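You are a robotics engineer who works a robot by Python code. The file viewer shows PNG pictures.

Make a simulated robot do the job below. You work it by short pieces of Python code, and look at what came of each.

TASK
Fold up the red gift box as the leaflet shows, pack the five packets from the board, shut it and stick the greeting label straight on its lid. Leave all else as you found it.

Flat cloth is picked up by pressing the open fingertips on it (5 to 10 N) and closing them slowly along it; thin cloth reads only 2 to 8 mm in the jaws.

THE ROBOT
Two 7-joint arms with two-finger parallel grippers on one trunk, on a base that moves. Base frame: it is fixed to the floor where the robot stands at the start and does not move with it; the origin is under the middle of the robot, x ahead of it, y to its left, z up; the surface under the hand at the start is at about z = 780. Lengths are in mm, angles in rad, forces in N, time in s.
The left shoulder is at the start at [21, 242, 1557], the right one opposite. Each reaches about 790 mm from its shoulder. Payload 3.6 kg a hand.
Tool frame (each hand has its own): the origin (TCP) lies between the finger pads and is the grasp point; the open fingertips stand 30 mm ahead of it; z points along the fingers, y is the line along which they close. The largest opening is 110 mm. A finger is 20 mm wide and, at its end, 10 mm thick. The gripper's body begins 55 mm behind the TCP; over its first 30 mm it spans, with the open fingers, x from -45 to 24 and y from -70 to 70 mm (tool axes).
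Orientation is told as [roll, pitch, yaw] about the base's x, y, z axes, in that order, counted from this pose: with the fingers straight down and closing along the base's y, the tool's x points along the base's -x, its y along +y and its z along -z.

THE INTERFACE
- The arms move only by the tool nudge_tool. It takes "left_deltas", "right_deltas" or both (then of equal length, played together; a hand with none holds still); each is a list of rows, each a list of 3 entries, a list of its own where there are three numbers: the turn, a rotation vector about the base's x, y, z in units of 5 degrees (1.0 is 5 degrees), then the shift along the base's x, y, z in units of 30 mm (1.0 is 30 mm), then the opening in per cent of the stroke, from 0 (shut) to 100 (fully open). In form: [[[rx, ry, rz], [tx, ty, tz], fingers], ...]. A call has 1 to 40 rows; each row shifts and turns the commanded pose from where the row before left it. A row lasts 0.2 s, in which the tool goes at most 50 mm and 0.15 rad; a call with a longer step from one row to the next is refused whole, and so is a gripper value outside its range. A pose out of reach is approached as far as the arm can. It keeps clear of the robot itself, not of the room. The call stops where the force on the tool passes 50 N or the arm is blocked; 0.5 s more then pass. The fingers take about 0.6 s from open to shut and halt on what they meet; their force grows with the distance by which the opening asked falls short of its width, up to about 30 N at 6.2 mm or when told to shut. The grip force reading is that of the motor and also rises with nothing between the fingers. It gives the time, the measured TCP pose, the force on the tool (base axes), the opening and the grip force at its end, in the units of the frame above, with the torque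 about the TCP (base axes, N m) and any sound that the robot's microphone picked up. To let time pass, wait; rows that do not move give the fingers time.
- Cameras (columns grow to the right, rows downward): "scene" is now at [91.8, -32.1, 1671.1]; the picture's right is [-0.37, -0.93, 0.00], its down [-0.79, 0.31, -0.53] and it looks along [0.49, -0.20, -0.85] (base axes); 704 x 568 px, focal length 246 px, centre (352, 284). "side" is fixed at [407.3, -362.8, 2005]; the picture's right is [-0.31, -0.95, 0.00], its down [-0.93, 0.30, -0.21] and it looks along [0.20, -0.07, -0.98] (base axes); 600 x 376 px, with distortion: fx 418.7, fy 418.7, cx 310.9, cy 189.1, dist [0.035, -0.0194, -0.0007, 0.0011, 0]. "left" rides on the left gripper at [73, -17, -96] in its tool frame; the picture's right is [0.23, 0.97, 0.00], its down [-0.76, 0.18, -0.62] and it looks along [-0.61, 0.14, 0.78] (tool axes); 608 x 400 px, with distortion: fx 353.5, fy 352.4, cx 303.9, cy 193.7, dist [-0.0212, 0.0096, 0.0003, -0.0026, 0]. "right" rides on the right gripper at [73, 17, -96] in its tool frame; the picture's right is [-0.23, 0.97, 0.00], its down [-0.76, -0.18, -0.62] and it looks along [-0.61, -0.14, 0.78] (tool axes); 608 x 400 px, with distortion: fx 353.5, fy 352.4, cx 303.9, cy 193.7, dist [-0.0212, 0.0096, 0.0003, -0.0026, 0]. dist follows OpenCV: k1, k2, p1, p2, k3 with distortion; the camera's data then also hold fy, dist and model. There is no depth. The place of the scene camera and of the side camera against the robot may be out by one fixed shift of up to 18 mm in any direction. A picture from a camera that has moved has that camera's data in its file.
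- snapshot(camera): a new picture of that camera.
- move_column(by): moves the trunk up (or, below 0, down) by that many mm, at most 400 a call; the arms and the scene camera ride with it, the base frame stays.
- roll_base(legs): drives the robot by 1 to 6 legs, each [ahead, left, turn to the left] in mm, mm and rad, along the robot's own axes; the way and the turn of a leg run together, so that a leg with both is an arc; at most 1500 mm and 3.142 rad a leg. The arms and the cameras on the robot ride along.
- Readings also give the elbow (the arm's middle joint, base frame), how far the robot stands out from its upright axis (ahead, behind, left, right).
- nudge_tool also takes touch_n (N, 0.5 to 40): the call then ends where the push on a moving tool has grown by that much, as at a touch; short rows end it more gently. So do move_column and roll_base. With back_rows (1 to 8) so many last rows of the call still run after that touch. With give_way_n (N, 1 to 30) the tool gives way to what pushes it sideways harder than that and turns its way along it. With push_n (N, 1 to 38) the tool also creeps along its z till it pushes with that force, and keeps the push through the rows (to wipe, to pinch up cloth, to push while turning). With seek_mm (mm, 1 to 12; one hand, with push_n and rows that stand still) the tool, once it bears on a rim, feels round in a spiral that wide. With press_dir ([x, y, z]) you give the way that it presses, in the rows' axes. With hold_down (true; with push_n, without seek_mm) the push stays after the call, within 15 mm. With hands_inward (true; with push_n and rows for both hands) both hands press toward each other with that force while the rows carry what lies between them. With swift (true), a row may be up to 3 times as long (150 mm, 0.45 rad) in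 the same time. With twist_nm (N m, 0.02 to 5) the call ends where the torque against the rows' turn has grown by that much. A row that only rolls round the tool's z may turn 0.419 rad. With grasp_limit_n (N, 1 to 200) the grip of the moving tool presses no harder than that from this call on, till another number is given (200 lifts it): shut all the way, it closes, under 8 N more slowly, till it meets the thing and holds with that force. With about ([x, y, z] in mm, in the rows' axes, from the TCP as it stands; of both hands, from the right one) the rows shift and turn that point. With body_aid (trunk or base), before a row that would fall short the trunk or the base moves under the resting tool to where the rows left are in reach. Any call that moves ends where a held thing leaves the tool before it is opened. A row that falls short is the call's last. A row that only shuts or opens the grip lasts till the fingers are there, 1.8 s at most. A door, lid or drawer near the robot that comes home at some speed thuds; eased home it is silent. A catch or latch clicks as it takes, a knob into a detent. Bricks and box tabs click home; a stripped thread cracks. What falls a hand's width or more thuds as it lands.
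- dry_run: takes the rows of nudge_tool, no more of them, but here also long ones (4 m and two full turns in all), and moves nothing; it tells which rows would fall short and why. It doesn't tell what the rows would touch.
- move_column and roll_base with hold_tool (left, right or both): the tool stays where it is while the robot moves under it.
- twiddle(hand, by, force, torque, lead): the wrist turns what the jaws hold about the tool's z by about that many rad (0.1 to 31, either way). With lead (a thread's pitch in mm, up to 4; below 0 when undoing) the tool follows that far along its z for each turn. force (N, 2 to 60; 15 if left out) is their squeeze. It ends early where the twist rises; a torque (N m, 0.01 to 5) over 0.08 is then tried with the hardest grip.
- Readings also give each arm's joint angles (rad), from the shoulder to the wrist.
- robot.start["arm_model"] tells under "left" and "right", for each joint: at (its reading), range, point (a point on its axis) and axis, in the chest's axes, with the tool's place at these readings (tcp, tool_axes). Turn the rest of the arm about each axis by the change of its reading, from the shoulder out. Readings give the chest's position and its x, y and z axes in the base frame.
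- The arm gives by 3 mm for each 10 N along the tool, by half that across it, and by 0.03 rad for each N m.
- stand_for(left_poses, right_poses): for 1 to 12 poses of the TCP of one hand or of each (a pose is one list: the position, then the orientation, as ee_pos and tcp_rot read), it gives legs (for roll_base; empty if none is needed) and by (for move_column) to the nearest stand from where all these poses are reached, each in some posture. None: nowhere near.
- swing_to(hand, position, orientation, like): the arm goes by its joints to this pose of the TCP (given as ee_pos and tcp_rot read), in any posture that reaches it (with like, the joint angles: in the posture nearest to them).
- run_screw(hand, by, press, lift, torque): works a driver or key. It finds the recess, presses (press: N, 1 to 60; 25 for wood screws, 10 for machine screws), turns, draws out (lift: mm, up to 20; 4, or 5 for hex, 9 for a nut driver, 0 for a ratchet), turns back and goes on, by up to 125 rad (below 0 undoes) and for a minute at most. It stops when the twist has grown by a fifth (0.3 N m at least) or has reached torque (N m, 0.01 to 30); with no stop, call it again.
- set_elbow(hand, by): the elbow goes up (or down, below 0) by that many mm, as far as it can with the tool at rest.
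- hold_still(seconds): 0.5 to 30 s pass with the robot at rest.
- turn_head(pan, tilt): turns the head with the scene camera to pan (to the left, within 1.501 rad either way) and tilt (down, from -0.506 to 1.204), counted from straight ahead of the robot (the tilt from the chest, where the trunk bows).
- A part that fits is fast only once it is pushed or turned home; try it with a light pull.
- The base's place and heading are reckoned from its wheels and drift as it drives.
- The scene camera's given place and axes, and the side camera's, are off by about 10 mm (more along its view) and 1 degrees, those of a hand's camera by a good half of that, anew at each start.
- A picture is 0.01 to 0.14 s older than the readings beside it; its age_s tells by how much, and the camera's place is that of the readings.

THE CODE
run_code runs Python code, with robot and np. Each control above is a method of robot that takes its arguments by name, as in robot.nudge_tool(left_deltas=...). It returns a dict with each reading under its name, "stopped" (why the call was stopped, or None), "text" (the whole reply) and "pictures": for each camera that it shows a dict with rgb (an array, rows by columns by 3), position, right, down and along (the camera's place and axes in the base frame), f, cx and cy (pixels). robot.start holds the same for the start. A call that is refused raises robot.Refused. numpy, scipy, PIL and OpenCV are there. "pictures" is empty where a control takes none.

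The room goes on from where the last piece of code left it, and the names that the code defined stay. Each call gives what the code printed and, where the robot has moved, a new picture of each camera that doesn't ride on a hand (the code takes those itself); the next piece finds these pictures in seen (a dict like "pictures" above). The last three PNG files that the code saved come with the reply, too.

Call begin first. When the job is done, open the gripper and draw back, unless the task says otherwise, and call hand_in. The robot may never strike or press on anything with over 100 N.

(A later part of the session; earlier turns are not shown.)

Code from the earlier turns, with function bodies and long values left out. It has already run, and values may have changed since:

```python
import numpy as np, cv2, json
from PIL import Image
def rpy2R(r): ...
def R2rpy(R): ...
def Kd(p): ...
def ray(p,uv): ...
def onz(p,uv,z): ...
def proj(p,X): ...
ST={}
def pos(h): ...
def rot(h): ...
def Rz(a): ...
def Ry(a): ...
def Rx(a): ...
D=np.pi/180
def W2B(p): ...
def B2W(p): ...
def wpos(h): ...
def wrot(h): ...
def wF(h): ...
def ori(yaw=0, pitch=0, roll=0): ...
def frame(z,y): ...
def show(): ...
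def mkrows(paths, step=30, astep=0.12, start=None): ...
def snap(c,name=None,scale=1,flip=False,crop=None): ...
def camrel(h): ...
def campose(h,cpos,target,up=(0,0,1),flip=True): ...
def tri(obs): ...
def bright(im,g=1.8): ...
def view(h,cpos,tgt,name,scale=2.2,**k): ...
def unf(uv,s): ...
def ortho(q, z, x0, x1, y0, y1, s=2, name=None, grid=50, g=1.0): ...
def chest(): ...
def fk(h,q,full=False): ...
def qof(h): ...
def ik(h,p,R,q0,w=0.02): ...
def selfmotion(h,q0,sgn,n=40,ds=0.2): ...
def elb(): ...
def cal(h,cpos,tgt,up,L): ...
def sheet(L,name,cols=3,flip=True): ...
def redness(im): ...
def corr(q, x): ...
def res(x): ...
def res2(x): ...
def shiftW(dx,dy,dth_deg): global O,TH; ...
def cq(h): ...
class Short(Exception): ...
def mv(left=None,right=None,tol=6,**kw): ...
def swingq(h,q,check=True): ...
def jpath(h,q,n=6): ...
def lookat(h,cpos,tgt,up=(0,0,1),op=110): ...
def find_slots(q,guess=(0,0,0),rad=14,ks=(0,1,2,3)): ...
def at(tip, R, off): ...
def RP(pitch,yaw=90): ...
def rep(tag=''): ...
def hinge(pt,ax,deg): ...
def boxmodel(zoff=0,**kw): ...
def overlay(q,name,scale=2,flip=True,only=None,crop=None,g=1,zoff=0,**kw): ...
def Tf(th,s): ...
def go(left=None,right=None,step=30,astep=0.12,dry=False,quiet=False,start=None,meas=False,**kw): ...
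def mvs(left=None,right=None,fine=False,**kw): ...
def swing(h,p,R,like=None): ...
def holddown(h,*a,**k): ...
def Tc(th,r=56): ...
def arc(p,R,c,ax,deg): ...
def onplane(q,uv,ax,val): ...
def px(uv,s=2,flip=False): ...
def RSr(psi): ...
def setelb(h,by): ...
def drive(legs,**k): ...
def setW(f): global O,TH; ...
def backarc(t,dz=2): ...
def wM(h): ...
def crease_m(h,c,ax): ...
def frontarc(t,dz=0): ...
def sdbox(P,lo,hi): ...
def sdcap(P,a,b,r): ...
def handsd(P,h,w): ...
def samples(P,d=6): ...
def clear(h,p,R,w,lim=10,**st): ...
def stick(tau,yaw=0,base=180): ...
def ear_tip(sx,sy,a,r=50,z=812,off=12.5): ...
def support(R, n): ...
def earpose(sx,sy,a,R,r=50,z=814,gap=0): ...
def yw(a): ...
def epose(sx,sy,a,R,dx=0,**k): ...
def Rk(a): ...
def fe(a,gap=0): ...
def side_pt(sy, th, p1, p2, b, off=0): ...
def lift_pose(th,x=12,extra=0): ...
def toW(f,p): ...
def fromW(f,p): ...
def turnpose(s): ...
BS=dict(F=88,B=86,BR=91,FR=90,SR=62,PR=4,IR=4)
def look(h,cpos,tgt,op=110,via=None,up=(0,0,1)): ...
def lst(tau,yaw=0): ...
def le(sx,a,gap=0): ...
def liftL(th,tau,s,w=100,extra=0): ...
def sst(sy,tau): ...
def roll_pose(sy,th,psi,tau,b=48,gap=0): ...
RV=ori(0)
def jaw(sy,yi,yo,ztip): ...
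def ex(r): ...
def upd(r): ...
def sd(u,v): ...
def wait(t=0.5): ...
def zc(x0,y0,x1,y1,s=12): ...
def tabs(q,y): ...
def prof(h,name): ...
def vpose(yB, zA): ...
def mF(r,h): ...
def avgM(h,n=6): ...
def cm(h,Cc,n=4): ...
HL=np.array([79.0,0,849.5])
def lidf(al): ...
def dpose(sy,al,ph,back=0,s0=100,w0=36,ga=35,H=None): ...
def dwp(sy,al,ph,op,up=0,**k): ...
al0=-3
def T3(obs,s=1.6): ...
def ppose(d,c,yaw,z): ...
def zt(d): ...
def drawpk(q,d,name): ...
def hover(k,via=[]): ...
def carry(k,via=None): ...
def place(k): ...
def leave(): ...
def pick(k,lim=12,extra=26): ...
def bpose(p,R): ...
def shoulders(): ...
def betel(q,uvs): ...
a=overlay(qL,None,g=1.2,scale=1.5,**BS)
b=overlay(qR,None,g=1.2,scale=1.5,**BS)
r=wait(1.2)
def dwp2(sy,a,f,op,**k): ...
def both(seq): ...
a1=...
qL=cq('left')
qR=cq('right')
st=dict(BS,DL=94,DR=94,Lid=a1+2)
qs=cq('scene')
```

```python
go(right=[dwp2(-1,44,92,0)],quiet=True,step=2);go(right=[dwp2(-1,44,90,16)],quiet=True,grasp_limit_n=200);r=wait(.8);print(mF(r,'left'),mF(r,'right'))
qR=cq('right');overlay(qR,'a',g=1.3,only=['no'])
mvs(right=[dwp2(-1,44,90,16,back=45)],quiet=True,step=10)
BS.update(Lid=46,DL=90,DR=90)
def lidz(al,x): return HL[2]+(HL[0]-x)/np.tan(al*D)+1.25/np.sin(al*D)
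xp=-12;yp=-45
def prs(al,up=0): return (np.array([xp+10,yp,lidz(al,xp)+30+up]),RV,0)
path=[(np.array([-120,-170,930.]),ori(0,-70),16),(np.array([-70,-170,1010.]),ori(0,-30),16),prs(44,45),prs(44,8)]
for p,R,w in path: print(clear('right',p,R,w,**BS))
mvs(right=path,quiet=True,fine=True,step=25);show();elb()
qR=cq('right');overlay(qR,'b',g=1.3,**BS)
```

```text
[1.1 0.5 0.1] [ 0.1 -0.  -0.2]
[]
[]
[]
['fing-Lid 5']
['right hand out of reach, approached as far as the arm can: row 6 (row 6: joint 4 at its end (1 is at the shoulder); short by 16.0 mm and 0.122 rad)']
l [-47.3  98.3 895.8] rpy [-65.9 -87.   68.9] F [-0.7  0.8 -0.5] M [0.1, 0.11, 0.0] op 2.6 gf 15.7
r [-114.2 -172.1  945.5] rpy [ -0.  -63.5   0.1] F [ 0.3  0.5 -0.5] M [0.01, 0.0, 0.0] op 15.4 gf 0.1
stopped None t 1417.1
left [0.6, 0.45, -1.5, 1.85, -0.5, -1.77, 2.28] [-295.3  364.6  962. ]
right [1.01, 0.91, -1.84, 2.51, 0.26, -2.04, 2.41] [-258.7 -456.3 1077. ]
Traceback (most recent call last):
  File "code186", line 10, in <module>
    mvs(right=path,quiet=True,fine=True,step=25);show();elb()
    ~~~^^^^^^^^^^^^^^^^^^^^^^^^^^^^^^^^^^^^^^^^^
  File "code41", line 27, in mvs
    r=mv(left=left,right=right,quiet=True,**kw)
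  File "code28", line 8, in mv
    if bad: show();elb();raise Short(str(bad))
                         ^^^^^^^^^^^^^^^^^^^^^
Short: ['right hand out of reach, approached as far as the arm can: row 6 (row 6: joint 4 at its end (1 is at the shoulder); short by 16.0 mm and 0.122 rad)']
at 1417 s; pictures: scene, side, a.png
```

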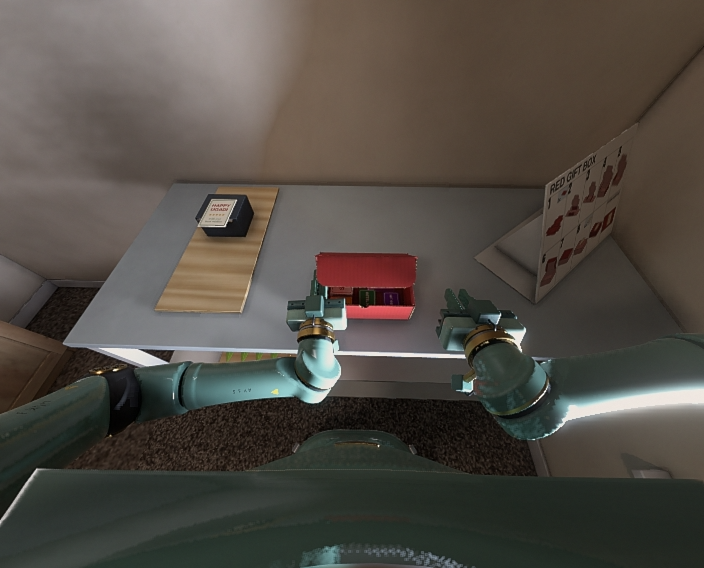

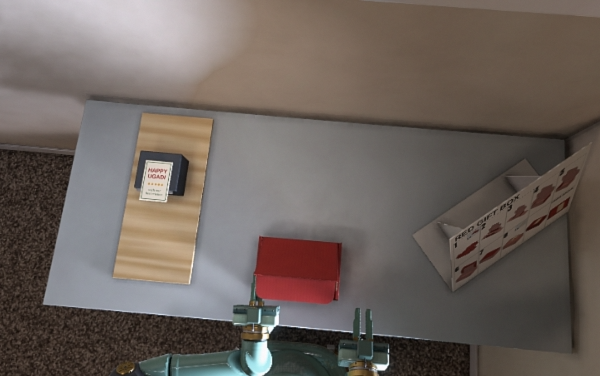

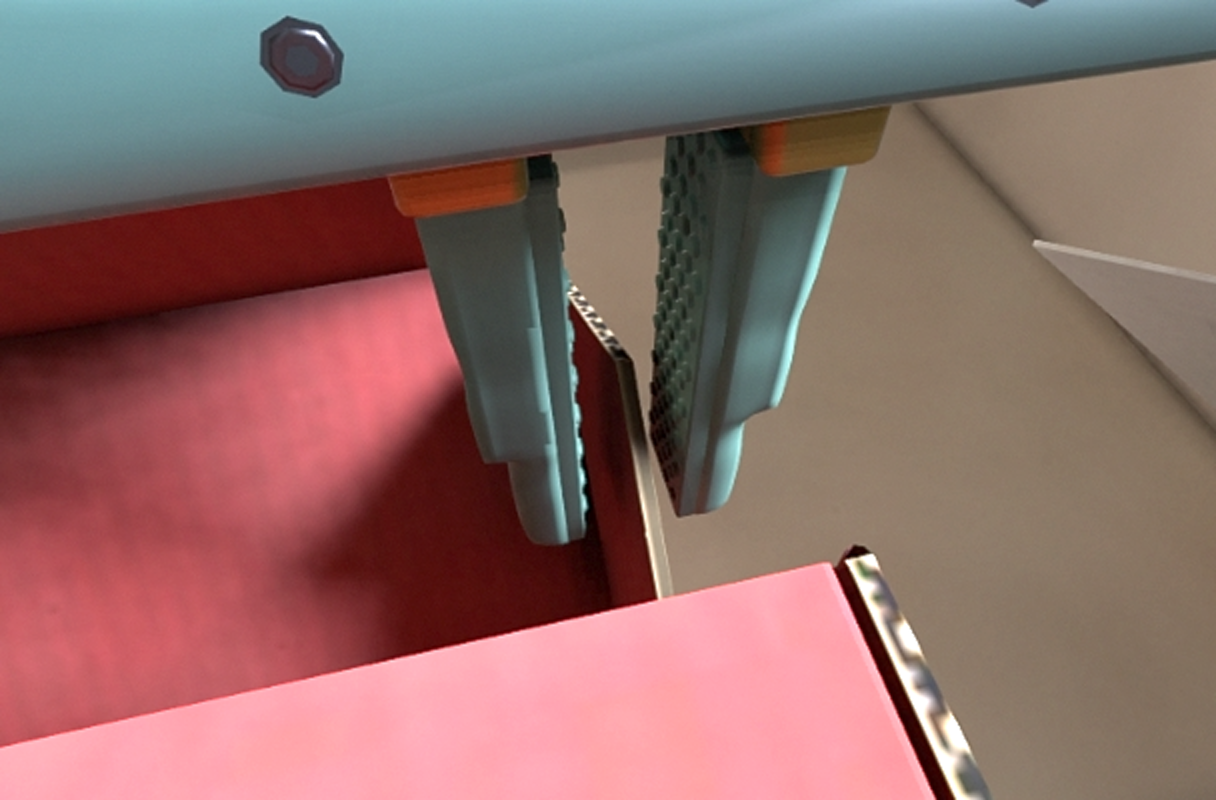

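```python
path=[(np.array([-55,-200,965.]),ori(0,-45),0),(np.array([-20,-170,1020.]),ori(0,-15),0),prs(44,45),prs(44,8)]
for p,R,w in path: print(clear('right',p,R,w,**BS))
mvs(right=path,quiet=True,fine=True,step=25,meas=True);show();elb()
qR=cq('right');overlay(qR,'b',g=1.3,**BS)
```

```text
[]
[]
[]
['fing-Lid 5']
l [-47.3  98.3 895.8] rpy [-66.3 -87.   69.2] F [0.  1.  0.1] M [0.13, 0.04, -0.02] op 2.6 gf 15.8
r [ -2.2 -43.2 982.1] rpy [ 0.1  0.2 -0.2] F [-0.4  0.2 -1.1] M [0.01, 0.04, -0.02] op 0.1 gf 20.5
stopped None t 1422.4
left [0.6, 0.45, -1.5, 1.85, -0.5, -1.76, 2.28] [-295.3  364.6  962. ]
right [1.61, 0.36, -1.62, 1.59, 2.07, -1.81, 1.82] [-121.8 -305.6 1198.3]
at 1422 s; pictures: scene, side, b.png
```

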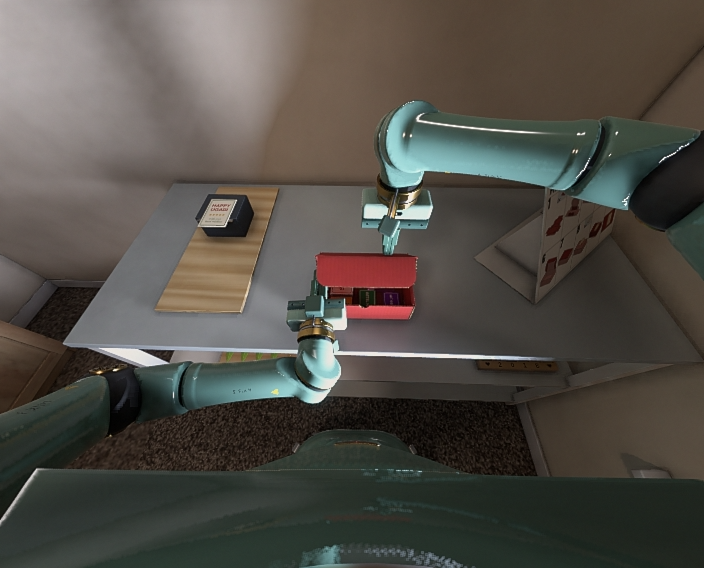

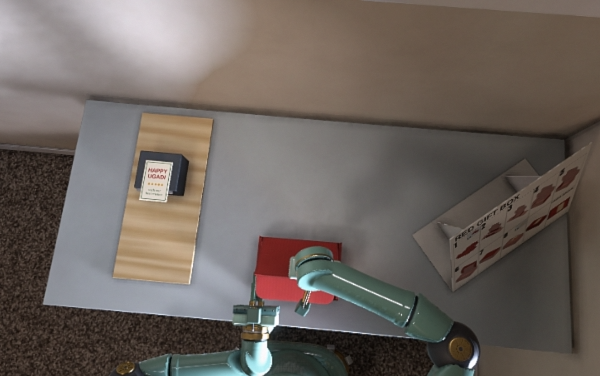

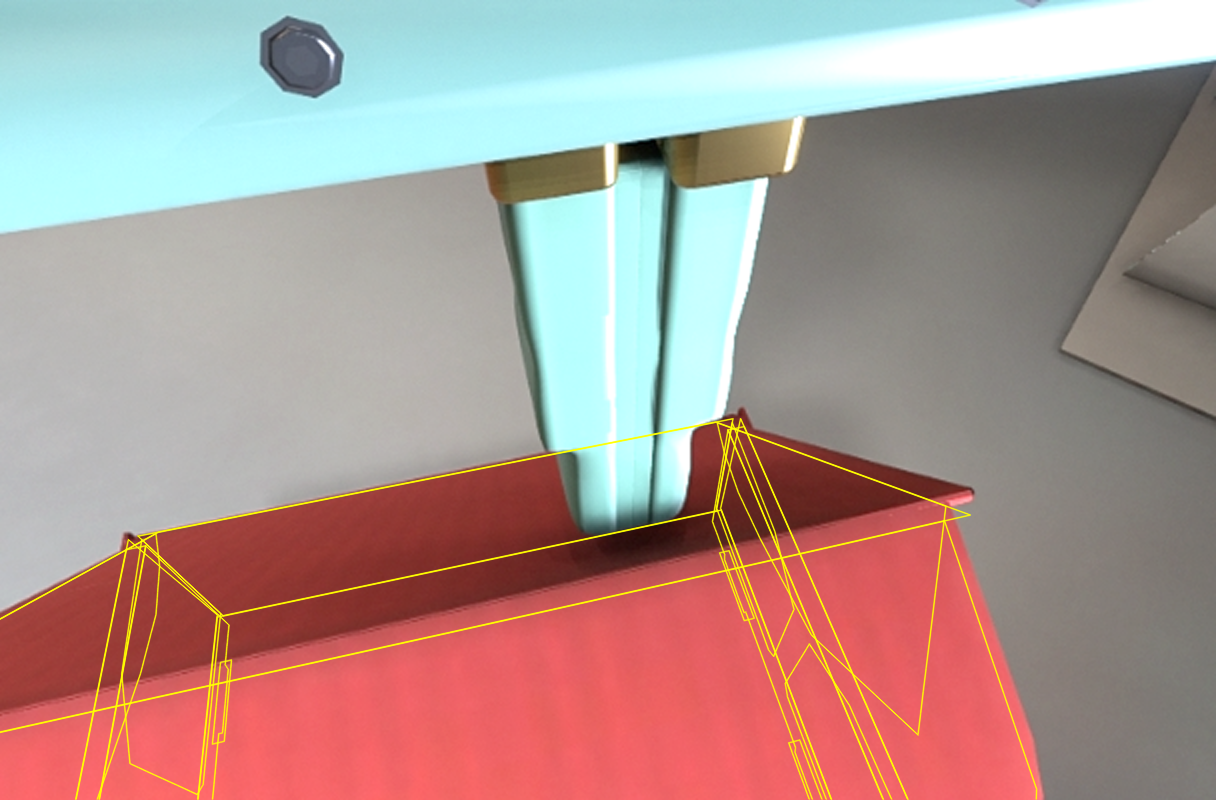

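```python
mv(right=[prs(44,4)],quiet=True)
go(left=[dwp2(1,44,92,0)],quiet=True,step=2);go(left=[dwp2(1,44,90,16)],quiet=True,grasp_limit_n=200);r=wait(.8);print(mF(r,'left'),mF(r,'right'))
mvs(left=[dwp2(1,44,90,16,back=45),(np.array([-65,190,925.]),ori(0,-60),16),(np.array([-50,210,965.]),ori(0,-30),16)],quiet=True,step=12)
for al in(48,52,56,60):
    mv(right=[prs(al)],step=3,quiet=True);r=wait();print(al,wpos('right'),mF(r,'right'))
qR=cq('right');overlay(qR,'a',g=1.3,**dict(BS,Lid=62))
mvs(right=[prs(60,30)],step=3,quiet=True);wait(1)
mvs(left=[(np.array([-10,215,905.]),Rx(-55*D)@ori(-90),100)],quiet=True)
qL=cq('left');overlay(qL,'b',g=1.3,**dict(BS,Lid=62))
```

```text
[-0.1 -0.1  0.1] [ 0.7 -0.   0.5]
48 [ -2.4 -43.7 962.7] [ 0.2 -0.2  1.2]
52 [ -1.7 -43.1 954. ] [ 0.4 -0.1  1.4]
56 [ -0.1 -41.8 942.9] [ 0.3 -0.2  1.9]
60 [ -0.9 -42.6 935.2] [-0.1 -0.2  2.7]
at 1445 s; pictures: scene, side, a.png, b.png
```

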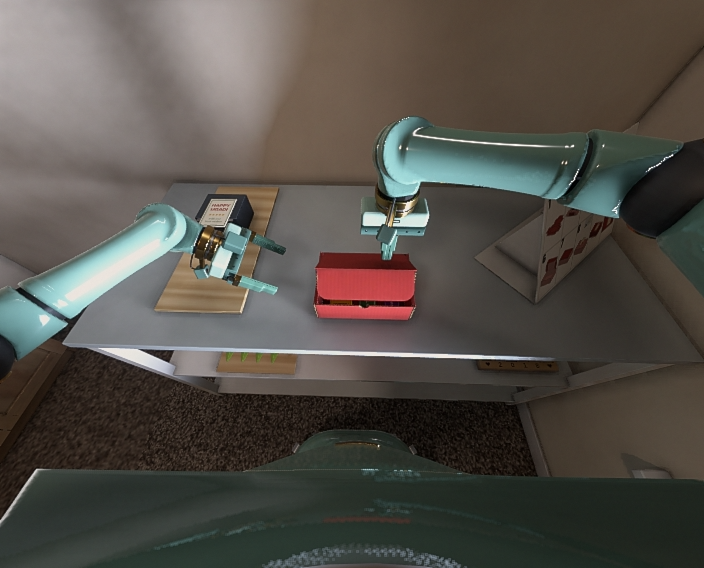

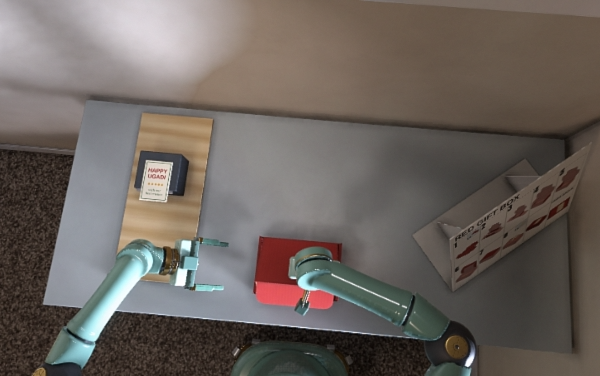

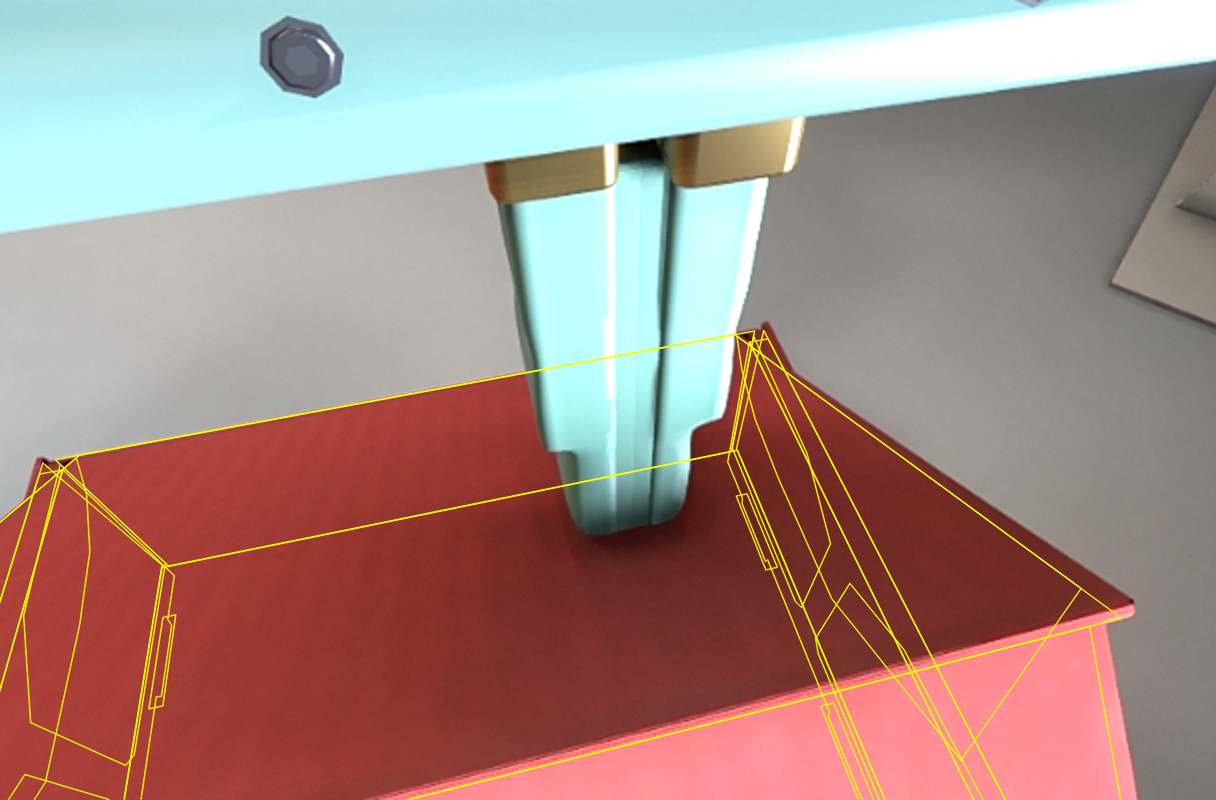

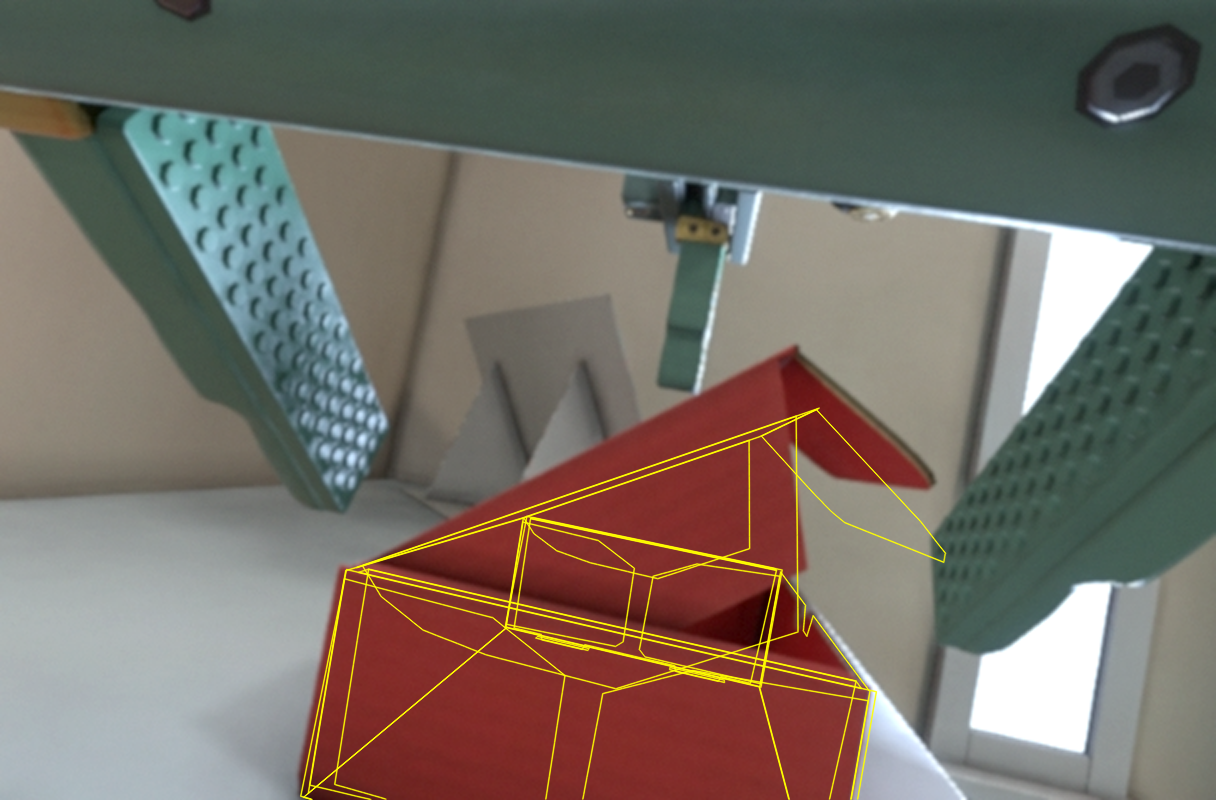

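```python
import inspect
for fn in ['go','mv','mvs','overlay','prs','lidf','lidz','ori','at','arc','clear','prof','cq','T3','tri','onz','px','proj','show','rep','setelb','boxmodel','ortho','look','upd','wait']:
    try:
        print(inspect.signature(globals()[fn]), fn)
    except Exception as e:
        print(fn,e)
print(BS)
show()
```

```text
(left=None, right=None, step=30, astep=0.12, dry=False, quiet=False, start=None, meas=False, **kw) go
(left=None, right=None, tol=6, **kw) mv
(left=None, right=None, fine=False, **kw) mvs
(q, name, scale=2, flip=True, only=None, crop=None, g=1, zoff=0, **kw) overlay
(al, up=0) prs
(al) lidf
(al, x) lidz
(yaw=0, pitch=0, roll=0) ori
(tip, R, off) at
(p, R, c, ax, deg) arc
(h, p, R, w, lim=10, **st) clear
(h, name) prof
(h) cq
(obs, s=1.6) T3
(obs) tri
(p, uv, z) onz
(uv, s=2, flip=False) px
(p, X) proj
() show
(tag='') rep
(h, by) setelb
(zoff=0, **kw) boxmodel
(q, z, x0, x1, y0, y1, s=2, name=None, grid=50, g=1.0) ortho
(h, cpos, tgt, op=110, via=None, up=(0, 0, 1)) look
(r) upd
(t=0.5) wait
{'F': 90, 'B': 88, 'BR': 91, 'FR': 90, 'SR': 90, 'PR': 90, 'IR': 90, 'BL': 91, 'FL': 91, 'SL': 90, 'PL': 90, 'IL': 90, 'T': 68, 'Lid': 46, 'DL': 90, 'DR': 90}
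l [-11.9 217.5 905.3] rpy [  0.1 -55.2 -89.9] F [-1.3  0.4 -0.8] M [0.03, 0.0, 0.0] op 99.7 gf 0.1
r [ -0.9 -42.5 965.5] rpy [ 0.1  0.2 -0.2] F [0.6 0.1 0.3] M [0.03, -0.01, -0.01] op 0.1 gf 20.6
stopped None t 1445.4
at 1445 s; pictures: none, as the robot has not moved
```

```python
ql=cq('left'); overlay(ql,'l.png',2,only=['no'])
qs=cq('scene'); overlay(qs,'s.png',2,flip=False,only=['no'])
qd=cq('side'); overlay(qd,'d.png',2,flip=False,only=['no'])
```

```text
at 1445 s; pictures: l.png.png, s.png.png, d.png.png
```

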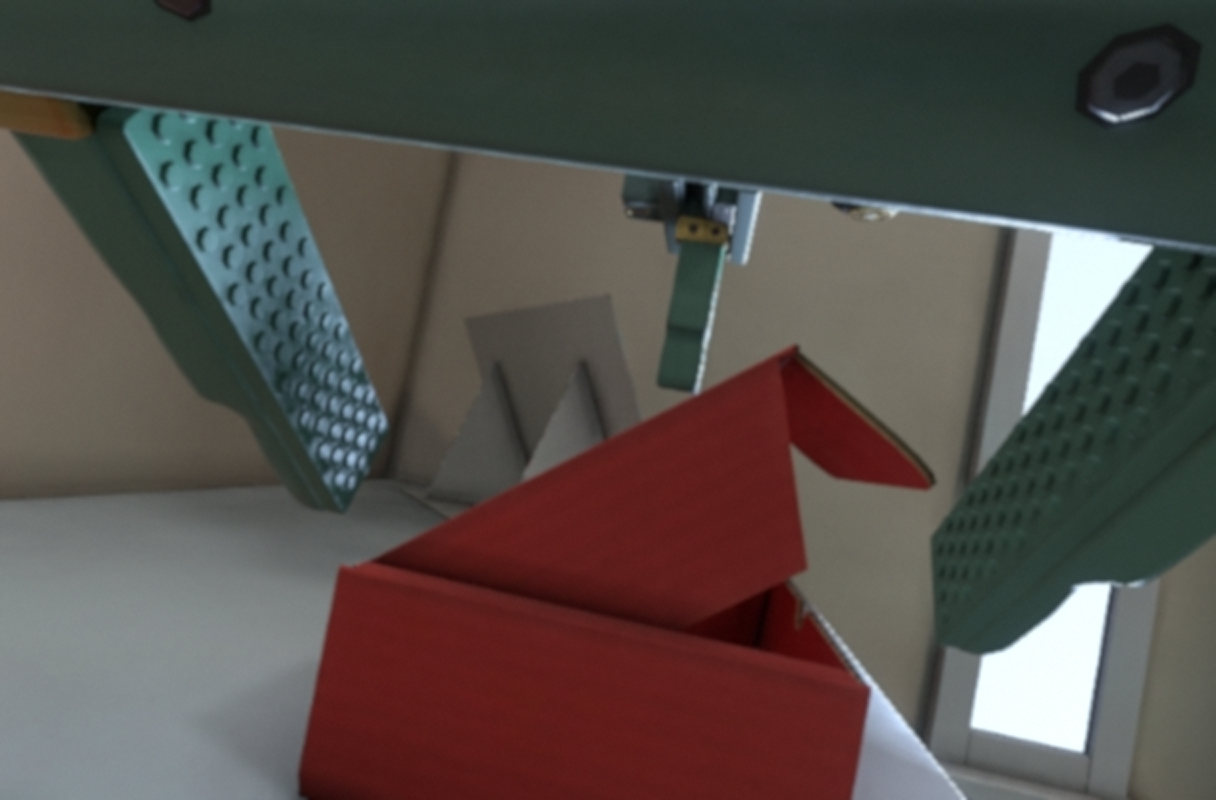

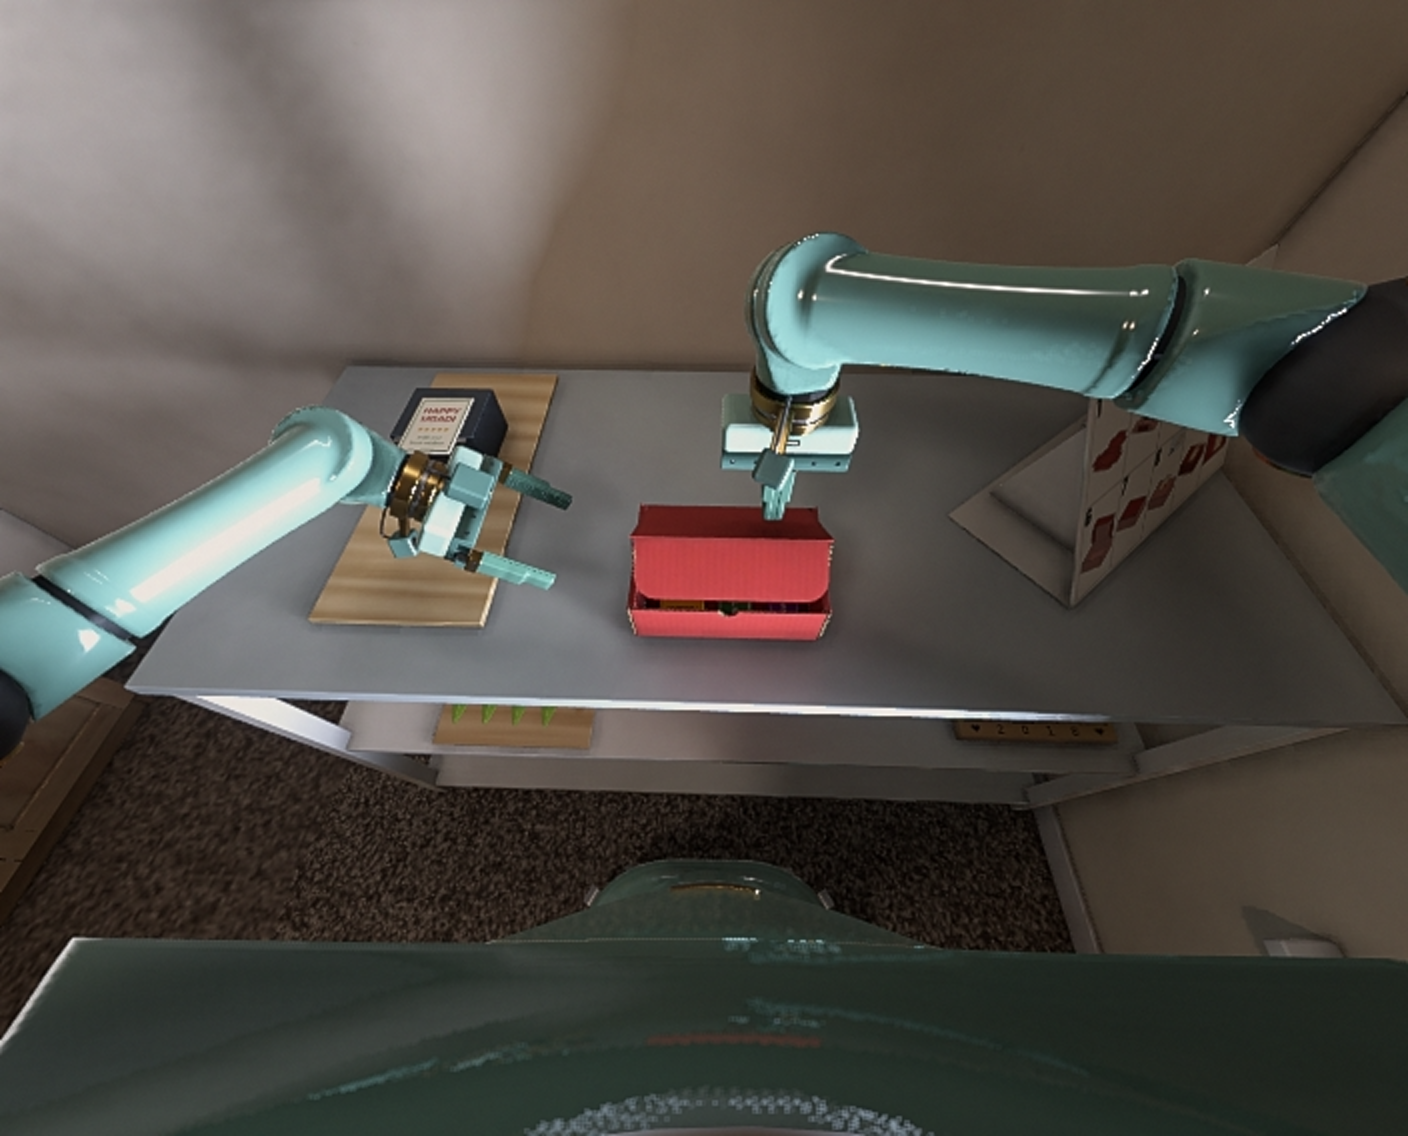

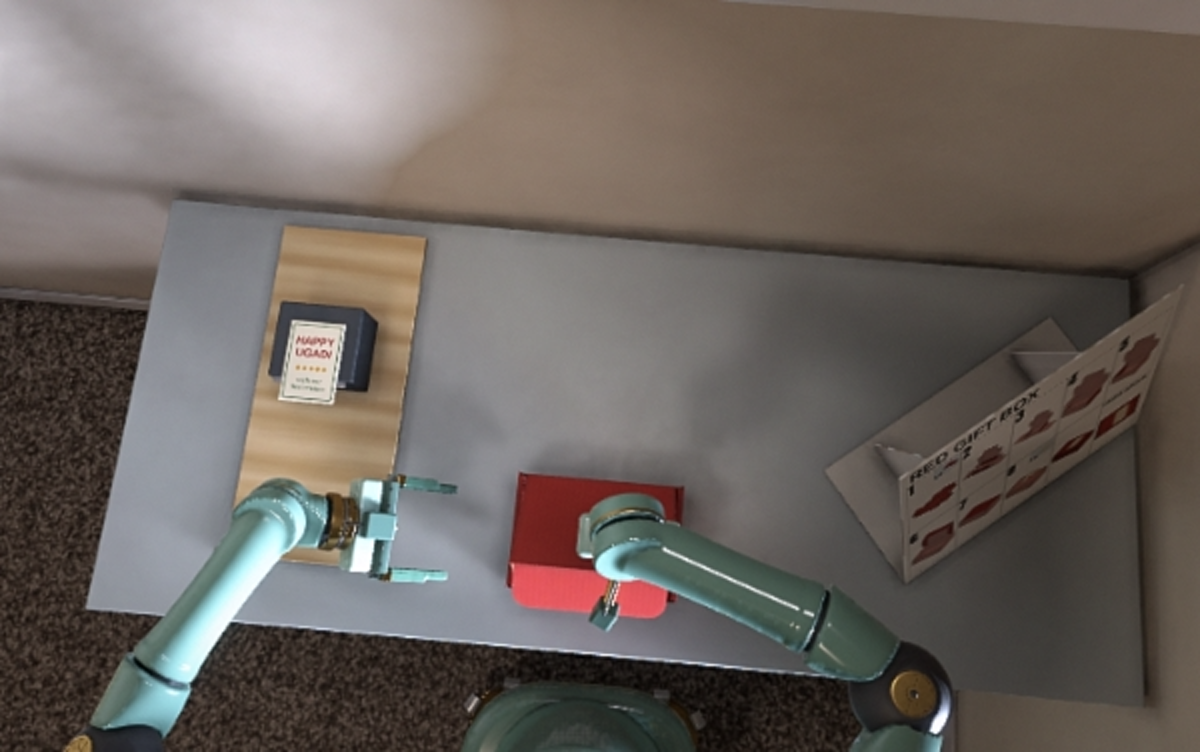

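```python
pb=np.array([96,-15,850.])
print(clear('right',pb,RV,70,lim=15,**{**BS,'Lid':54}))
go(right=[(np.array([0,-42,985.]),RV,0),(np.array([105,-15,960.]),RV,70),(np.array([105,-15,850.]),RV,70),(pb,RV,70)],dry=True)
mvs(right=[(np.array([0,-42,985.]),RV,0),(np.array([105,-15,960.]),RV,70),(np.array([105,-15,900.]),RV,70)])
BS['Lid']=54
ql=cq('left'); overlay(ql,'l',2,only=['Lid','T','F','B','SL'],**BS)
qr=cq('right'); overlay(qr,'r',2,only=['Lid','B'],**BS)
elb()
```

```text
['fing-B 5', 'fing-Lid 5']
10 every row is in reach
l [-11.9 217.5 905.3] rpy [  0.1 -55.2 -89.9] F [0.2 0.4 0.2] M [0.01, -0.02, 0.02] op 99.7 gf 0.1
r [104.9 -12.6 900.3] rpy [ 0.1  0.2 -0.2] F [ 0.4  0.3 -0.1] M [-0.01, -0.02, 0.01] op 69.8 gf 0.1
stopped None t 1447.8
left [0.82, 0.86, -0.92, 1.48, 2.38, -1.33, -1.02] [-275.6  477.2 1060.6]
right [1.44, -0.04, -1.55, 0.68, 1.9, -1.68, 1.26] [-119.9 -186.8 1145. ]
at 1448 s; pictures: scene, side, l.png, r.png
```

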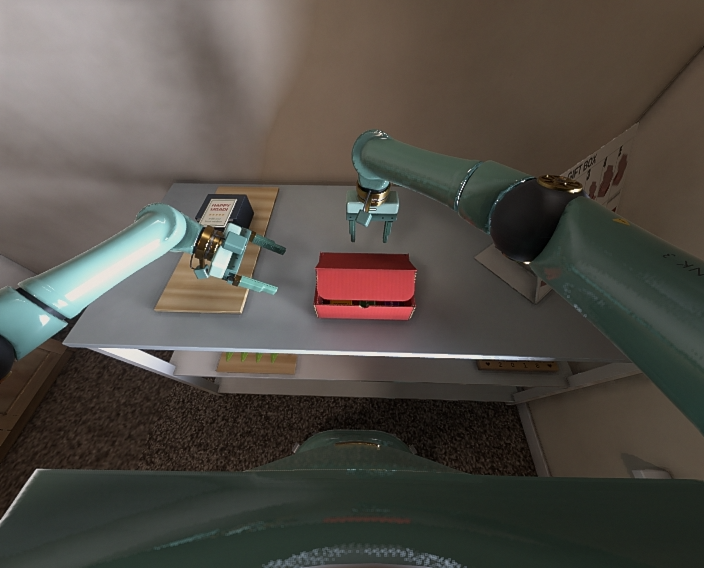

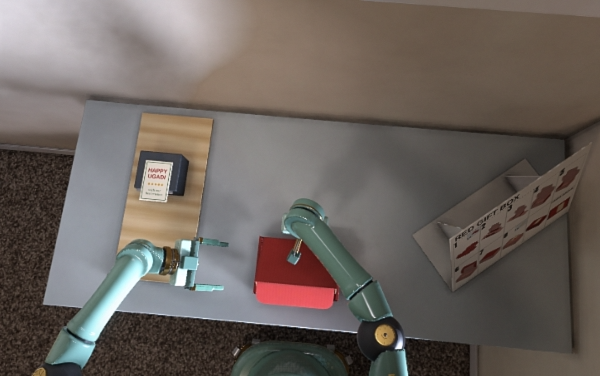

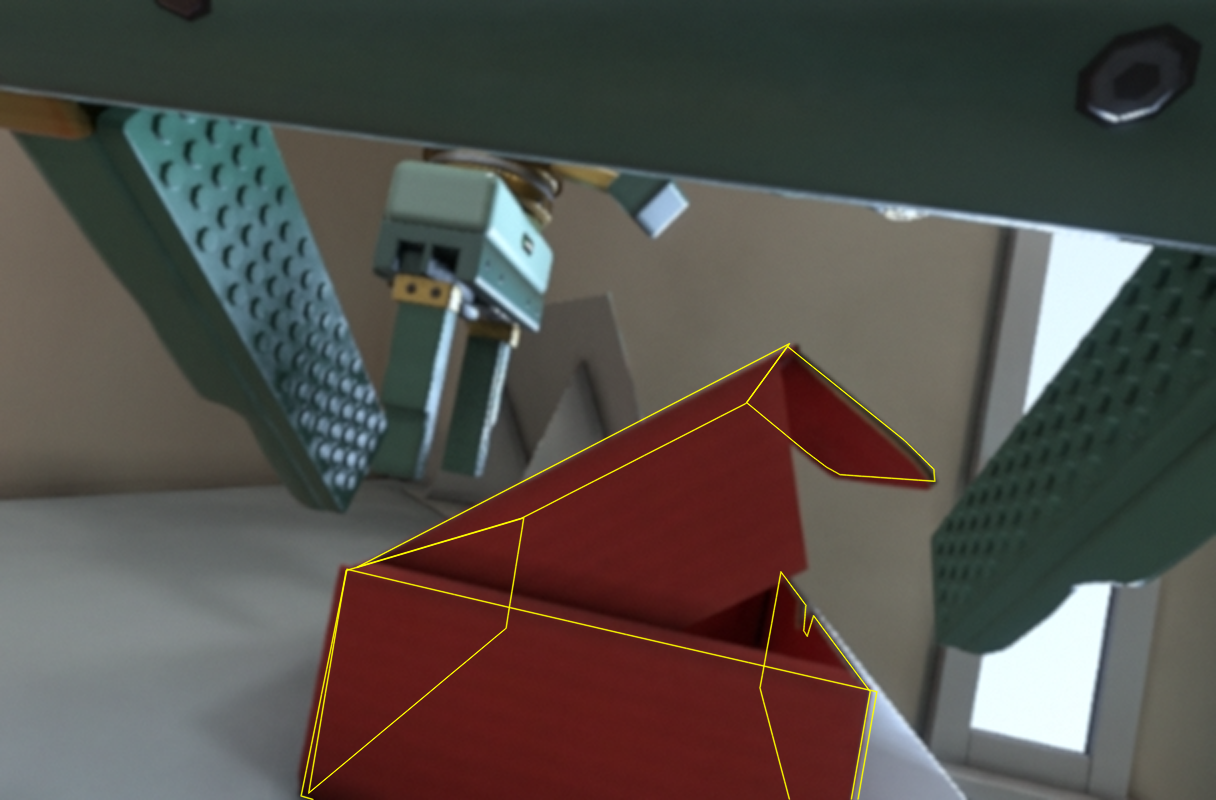

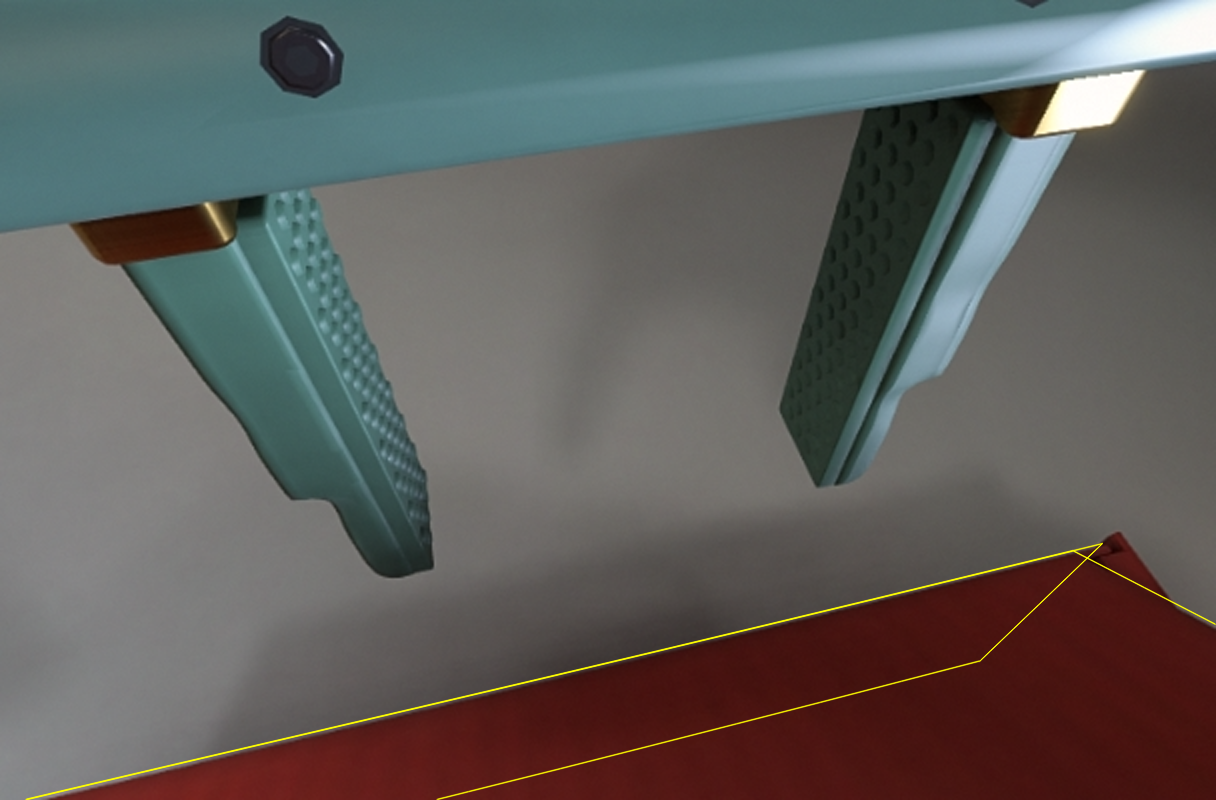

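```python
mvs(right=[(np.array([100,-20,852.]),RV,70)],touch_n=8,quiet=True)
mvs(right=[(np.array([92,-20,852.]),RV,70)],step=3,fine=True)
def vg(al,T,b=42,w=48,y=25,up=0,dx=0):
    be=(al+T)*D;a_=al*D
    u=np.array([-np.sin(a_),0,np.cos(a_)]);t=np.array([-np.sin(be),0,np.cos(be)])
    C=HL+151*u+[dx,y,0]
    B=C+b*t+1.25*np.array([np.cos(be),0,np.sin(be)])
    A0_=C+1.25*np.array([np.cos(a_),0,np.sin(a_)])
    d=A0_-B; k=d@(-u); a=-k+np.sqrt(k*k-d@d+w*w)
    A=A0_-a*u
    ty=(A-B)/w; tx=np.array([0,1.,0]); tz=np.cross(tx,ty)
    R=np.array([tx,ty,tz]).T
    return ((A+B)/2-(30+up)*tz,R,w),a,C+63*t,B
for al,T in[(52.5,68),(55,76),(58,85),(60,94),(62,102),(64,102),(66,102),(70,102)]:
    (p,R,w),a,tip,B=vg(al,T);print(al,T,p.round(1),np.degrees(np.arctan2(-R[2,2],R[0,2])).round(1),round(a,1),tip.round(1),B.round(1),np.linalg.det(R).round(2))
p0,Ra,_=vg(52.5,68,up=40)[0]
pl=wpos('left') if True else None
path=[(np.array([-30,215,1010.]),Rx(-40*D)@ori(-90),60),(p0+[0,40,10],Ra,48),(p0,Ra,48)]
go(left=path+[vg(52.5,68)[0],vg(62,102)[0],vg(70,102)[0]],dry=True)
elb()
```

```text
l [-11.8 217.5 905.3] rpy [  0.1 -55.2 -89.9] F [-0.4  0.7  0.2] M [-0.04, 0.01, 0.01] op 99.7 gf 0.1
r [ 91.5 -20.3 852.9] rpy [-0.2 -0.1  0.1] F [0.5 0.3 0.2] M [0.02, -0.01, 0.03] op 69.8 gf 0.0
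stopped None t 1453.3
52.5 68 [-64.3  25.  957.2] 71.6 10.1 [-95.1  25.  909.4] [-77.6  25.  921.2] 1.0
55 76 [-68.3  25.  946.9] 64.7 12.4 [-92.2  25.  894.8] [-77.2  25.  909.5] 1.0
58 85 [-70.6  25.  934.9] 58.4 16.5 [-87.   25.  879.2] [-75.3  25.  896.7] 1.0
60 94 [-68.4  25.  926.1] 55.7 22.5 [-79.4  25.  868.4] [-71.3  25.  887.8] 1.0
62 102 [-64.3  25.  918.7] 55.5 29.6 [-71.7  25.  859.8] [-67.1  25.  880.4] 1.0
64 102 [-66.7  25.  913.6] 53.5 29.6 [-72.   25.  854.6] [-68.1  25.  875.2] 1.0
66 102 [-68.8  25.  908.5] 51.5 29.6 [-72.   25.  849.3] [-68.9  25.  870.1] 1.0
70 102 [-72.6  25.  898.1] 47.5 29.6 [-71.7  25.  838.8] [-70.   25.  859.7] 1.0
20 every row is in reach
left [0.82, 0.86, -0.92, 1.48, 2.38, -1.33, -1.02] [-275.6  477.2 1060.6]
right [1.36, -0.02, -1.57, 0.71, 1.81, -1.58, 1.24] [-127.5 -191.3 1118.7]
at 1453 s; pictures: scene, side
```

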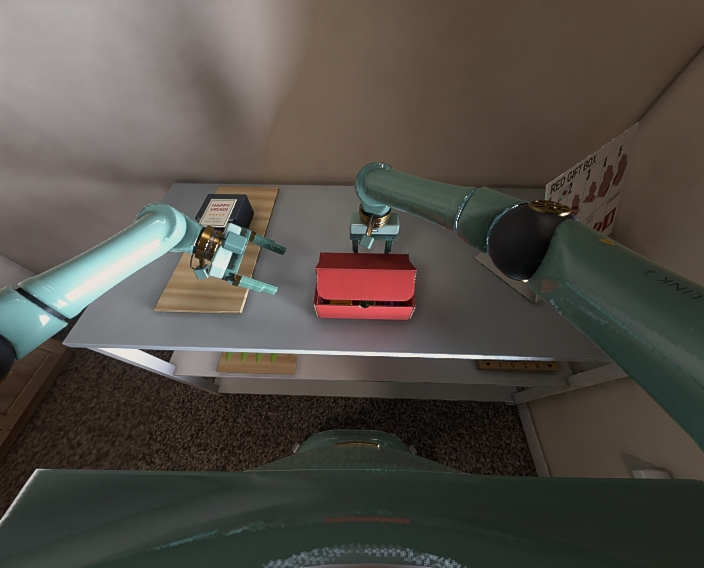

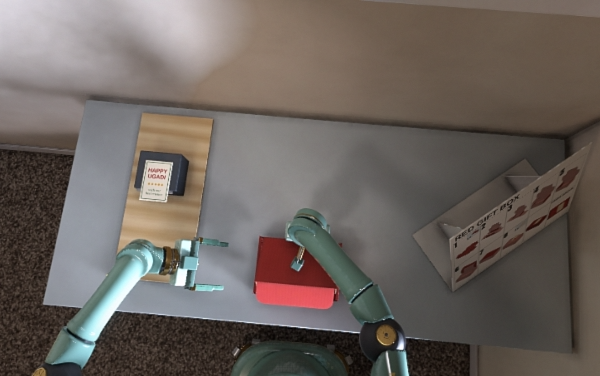

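```python
YV=32
p0,Ra,_=vg(52.5,68,up=40,y=YV)[0]
path=[(np.array([-30,215,1010.]),Rx(-40*D)@ori(-90),60),(p0+[0,40,10],Ra,48),(p0,Ra,48)]
mvs(left=path,quiet=True); elb()
mvs(left=[vg(52.5,68,up=12,y=YV)[0]],step=10,fine=True)
ql=cq('left'); overlay(ql,'l',2,only=['Lid','T','F'],**{**BS,'Lid':54.5})
elb()
```

```text
left [1.56, 0.3, -1.59, 2.02, 1.76, -1.97, 0.78] [-126.   324.1 1180.2]
right [1.36, -0.01, -1.57, 0.71, 1.81, -1.58, 1.24] [-128.8 -193.1 1117.9]
l [-67.3  32.8 969.2] rpy [ 18.4  -0.2 -90.1] F [-1.   1.3  0.1] M [-0.02, -0.01, -0.01] op 47.5 gf 0.0
r [ 91.  -20.7 853.2] rpy [-0.1  0.1  0.1] F [-0.2  0.5 -0.6] M [-0.03, -0.02, 0.05] op 69.8 gf 0.1
stopped None t 1459.4
left [1.48, 0.3, -1.59, 1.97, 1.67, -1.95, 0.71] [-131.9  321.9 1154.5]
right [1.36, -0.01, -1.57, 0.72, 1.81, -1.59, 1.24] [-126.5 -193.3 1119.4]
at 1459 s; pictures: scene, side, l.png
```

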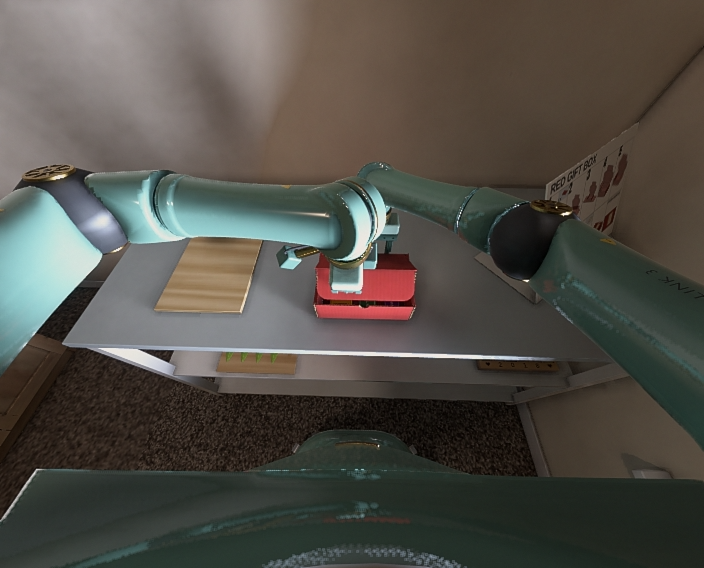

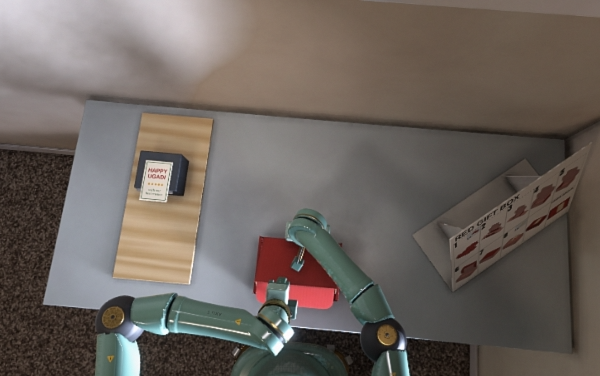

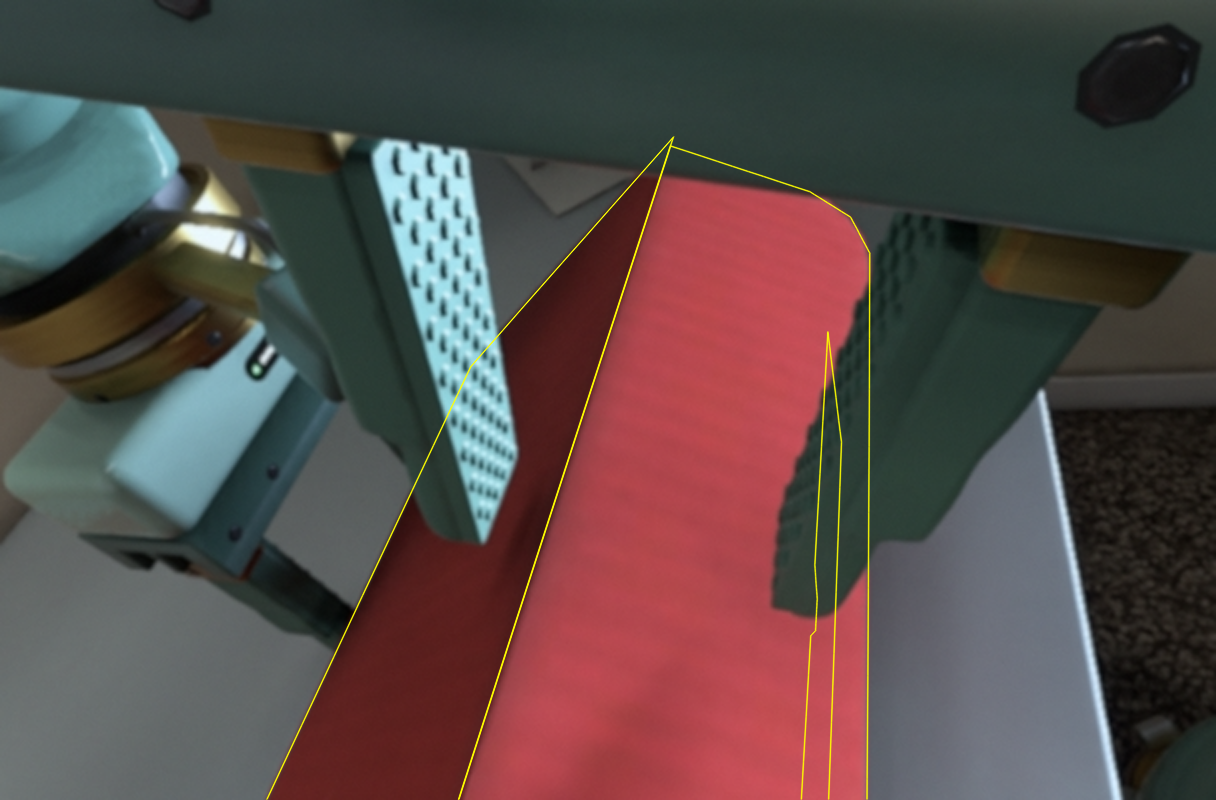

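```python
def vstep(al,T,name=None,**kw):
    r=mvs(left=[vg(al,T,y=YV,**kw)[0]],step=3,astep=0.03,quiet=True)
    r=wait(0.5)
    print(al,T,'L',wpos('left').round(1),'FL',np.round(mF(r,'left'),1),'FR',np.round(mF(r,'right'),1))
    if name:
        q=cq('left'); overlay(q,name,2,only=['Lid','T','F'],**{**BS,'Lid':al+2,'T':T}); return q
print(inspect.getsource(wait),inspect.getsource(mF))
vstep(52.5,68)
vstep(55,76,'l1')
q=vstep(58,85,'l2')
```

```text
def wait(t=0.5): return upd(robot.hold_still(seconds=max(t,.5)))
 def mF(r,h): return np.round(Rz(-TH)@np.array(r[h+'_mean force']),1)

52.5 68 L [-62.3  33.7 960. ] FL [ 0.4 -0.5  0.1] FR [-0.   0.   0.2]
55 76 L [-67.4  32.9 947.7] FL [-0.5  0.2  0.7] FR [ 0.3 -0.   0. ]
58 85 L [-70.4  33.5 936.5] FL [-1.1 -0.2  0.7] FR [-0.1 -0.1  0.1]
at 1466 s; pictures: scene, side, l1.png, l2.png
```

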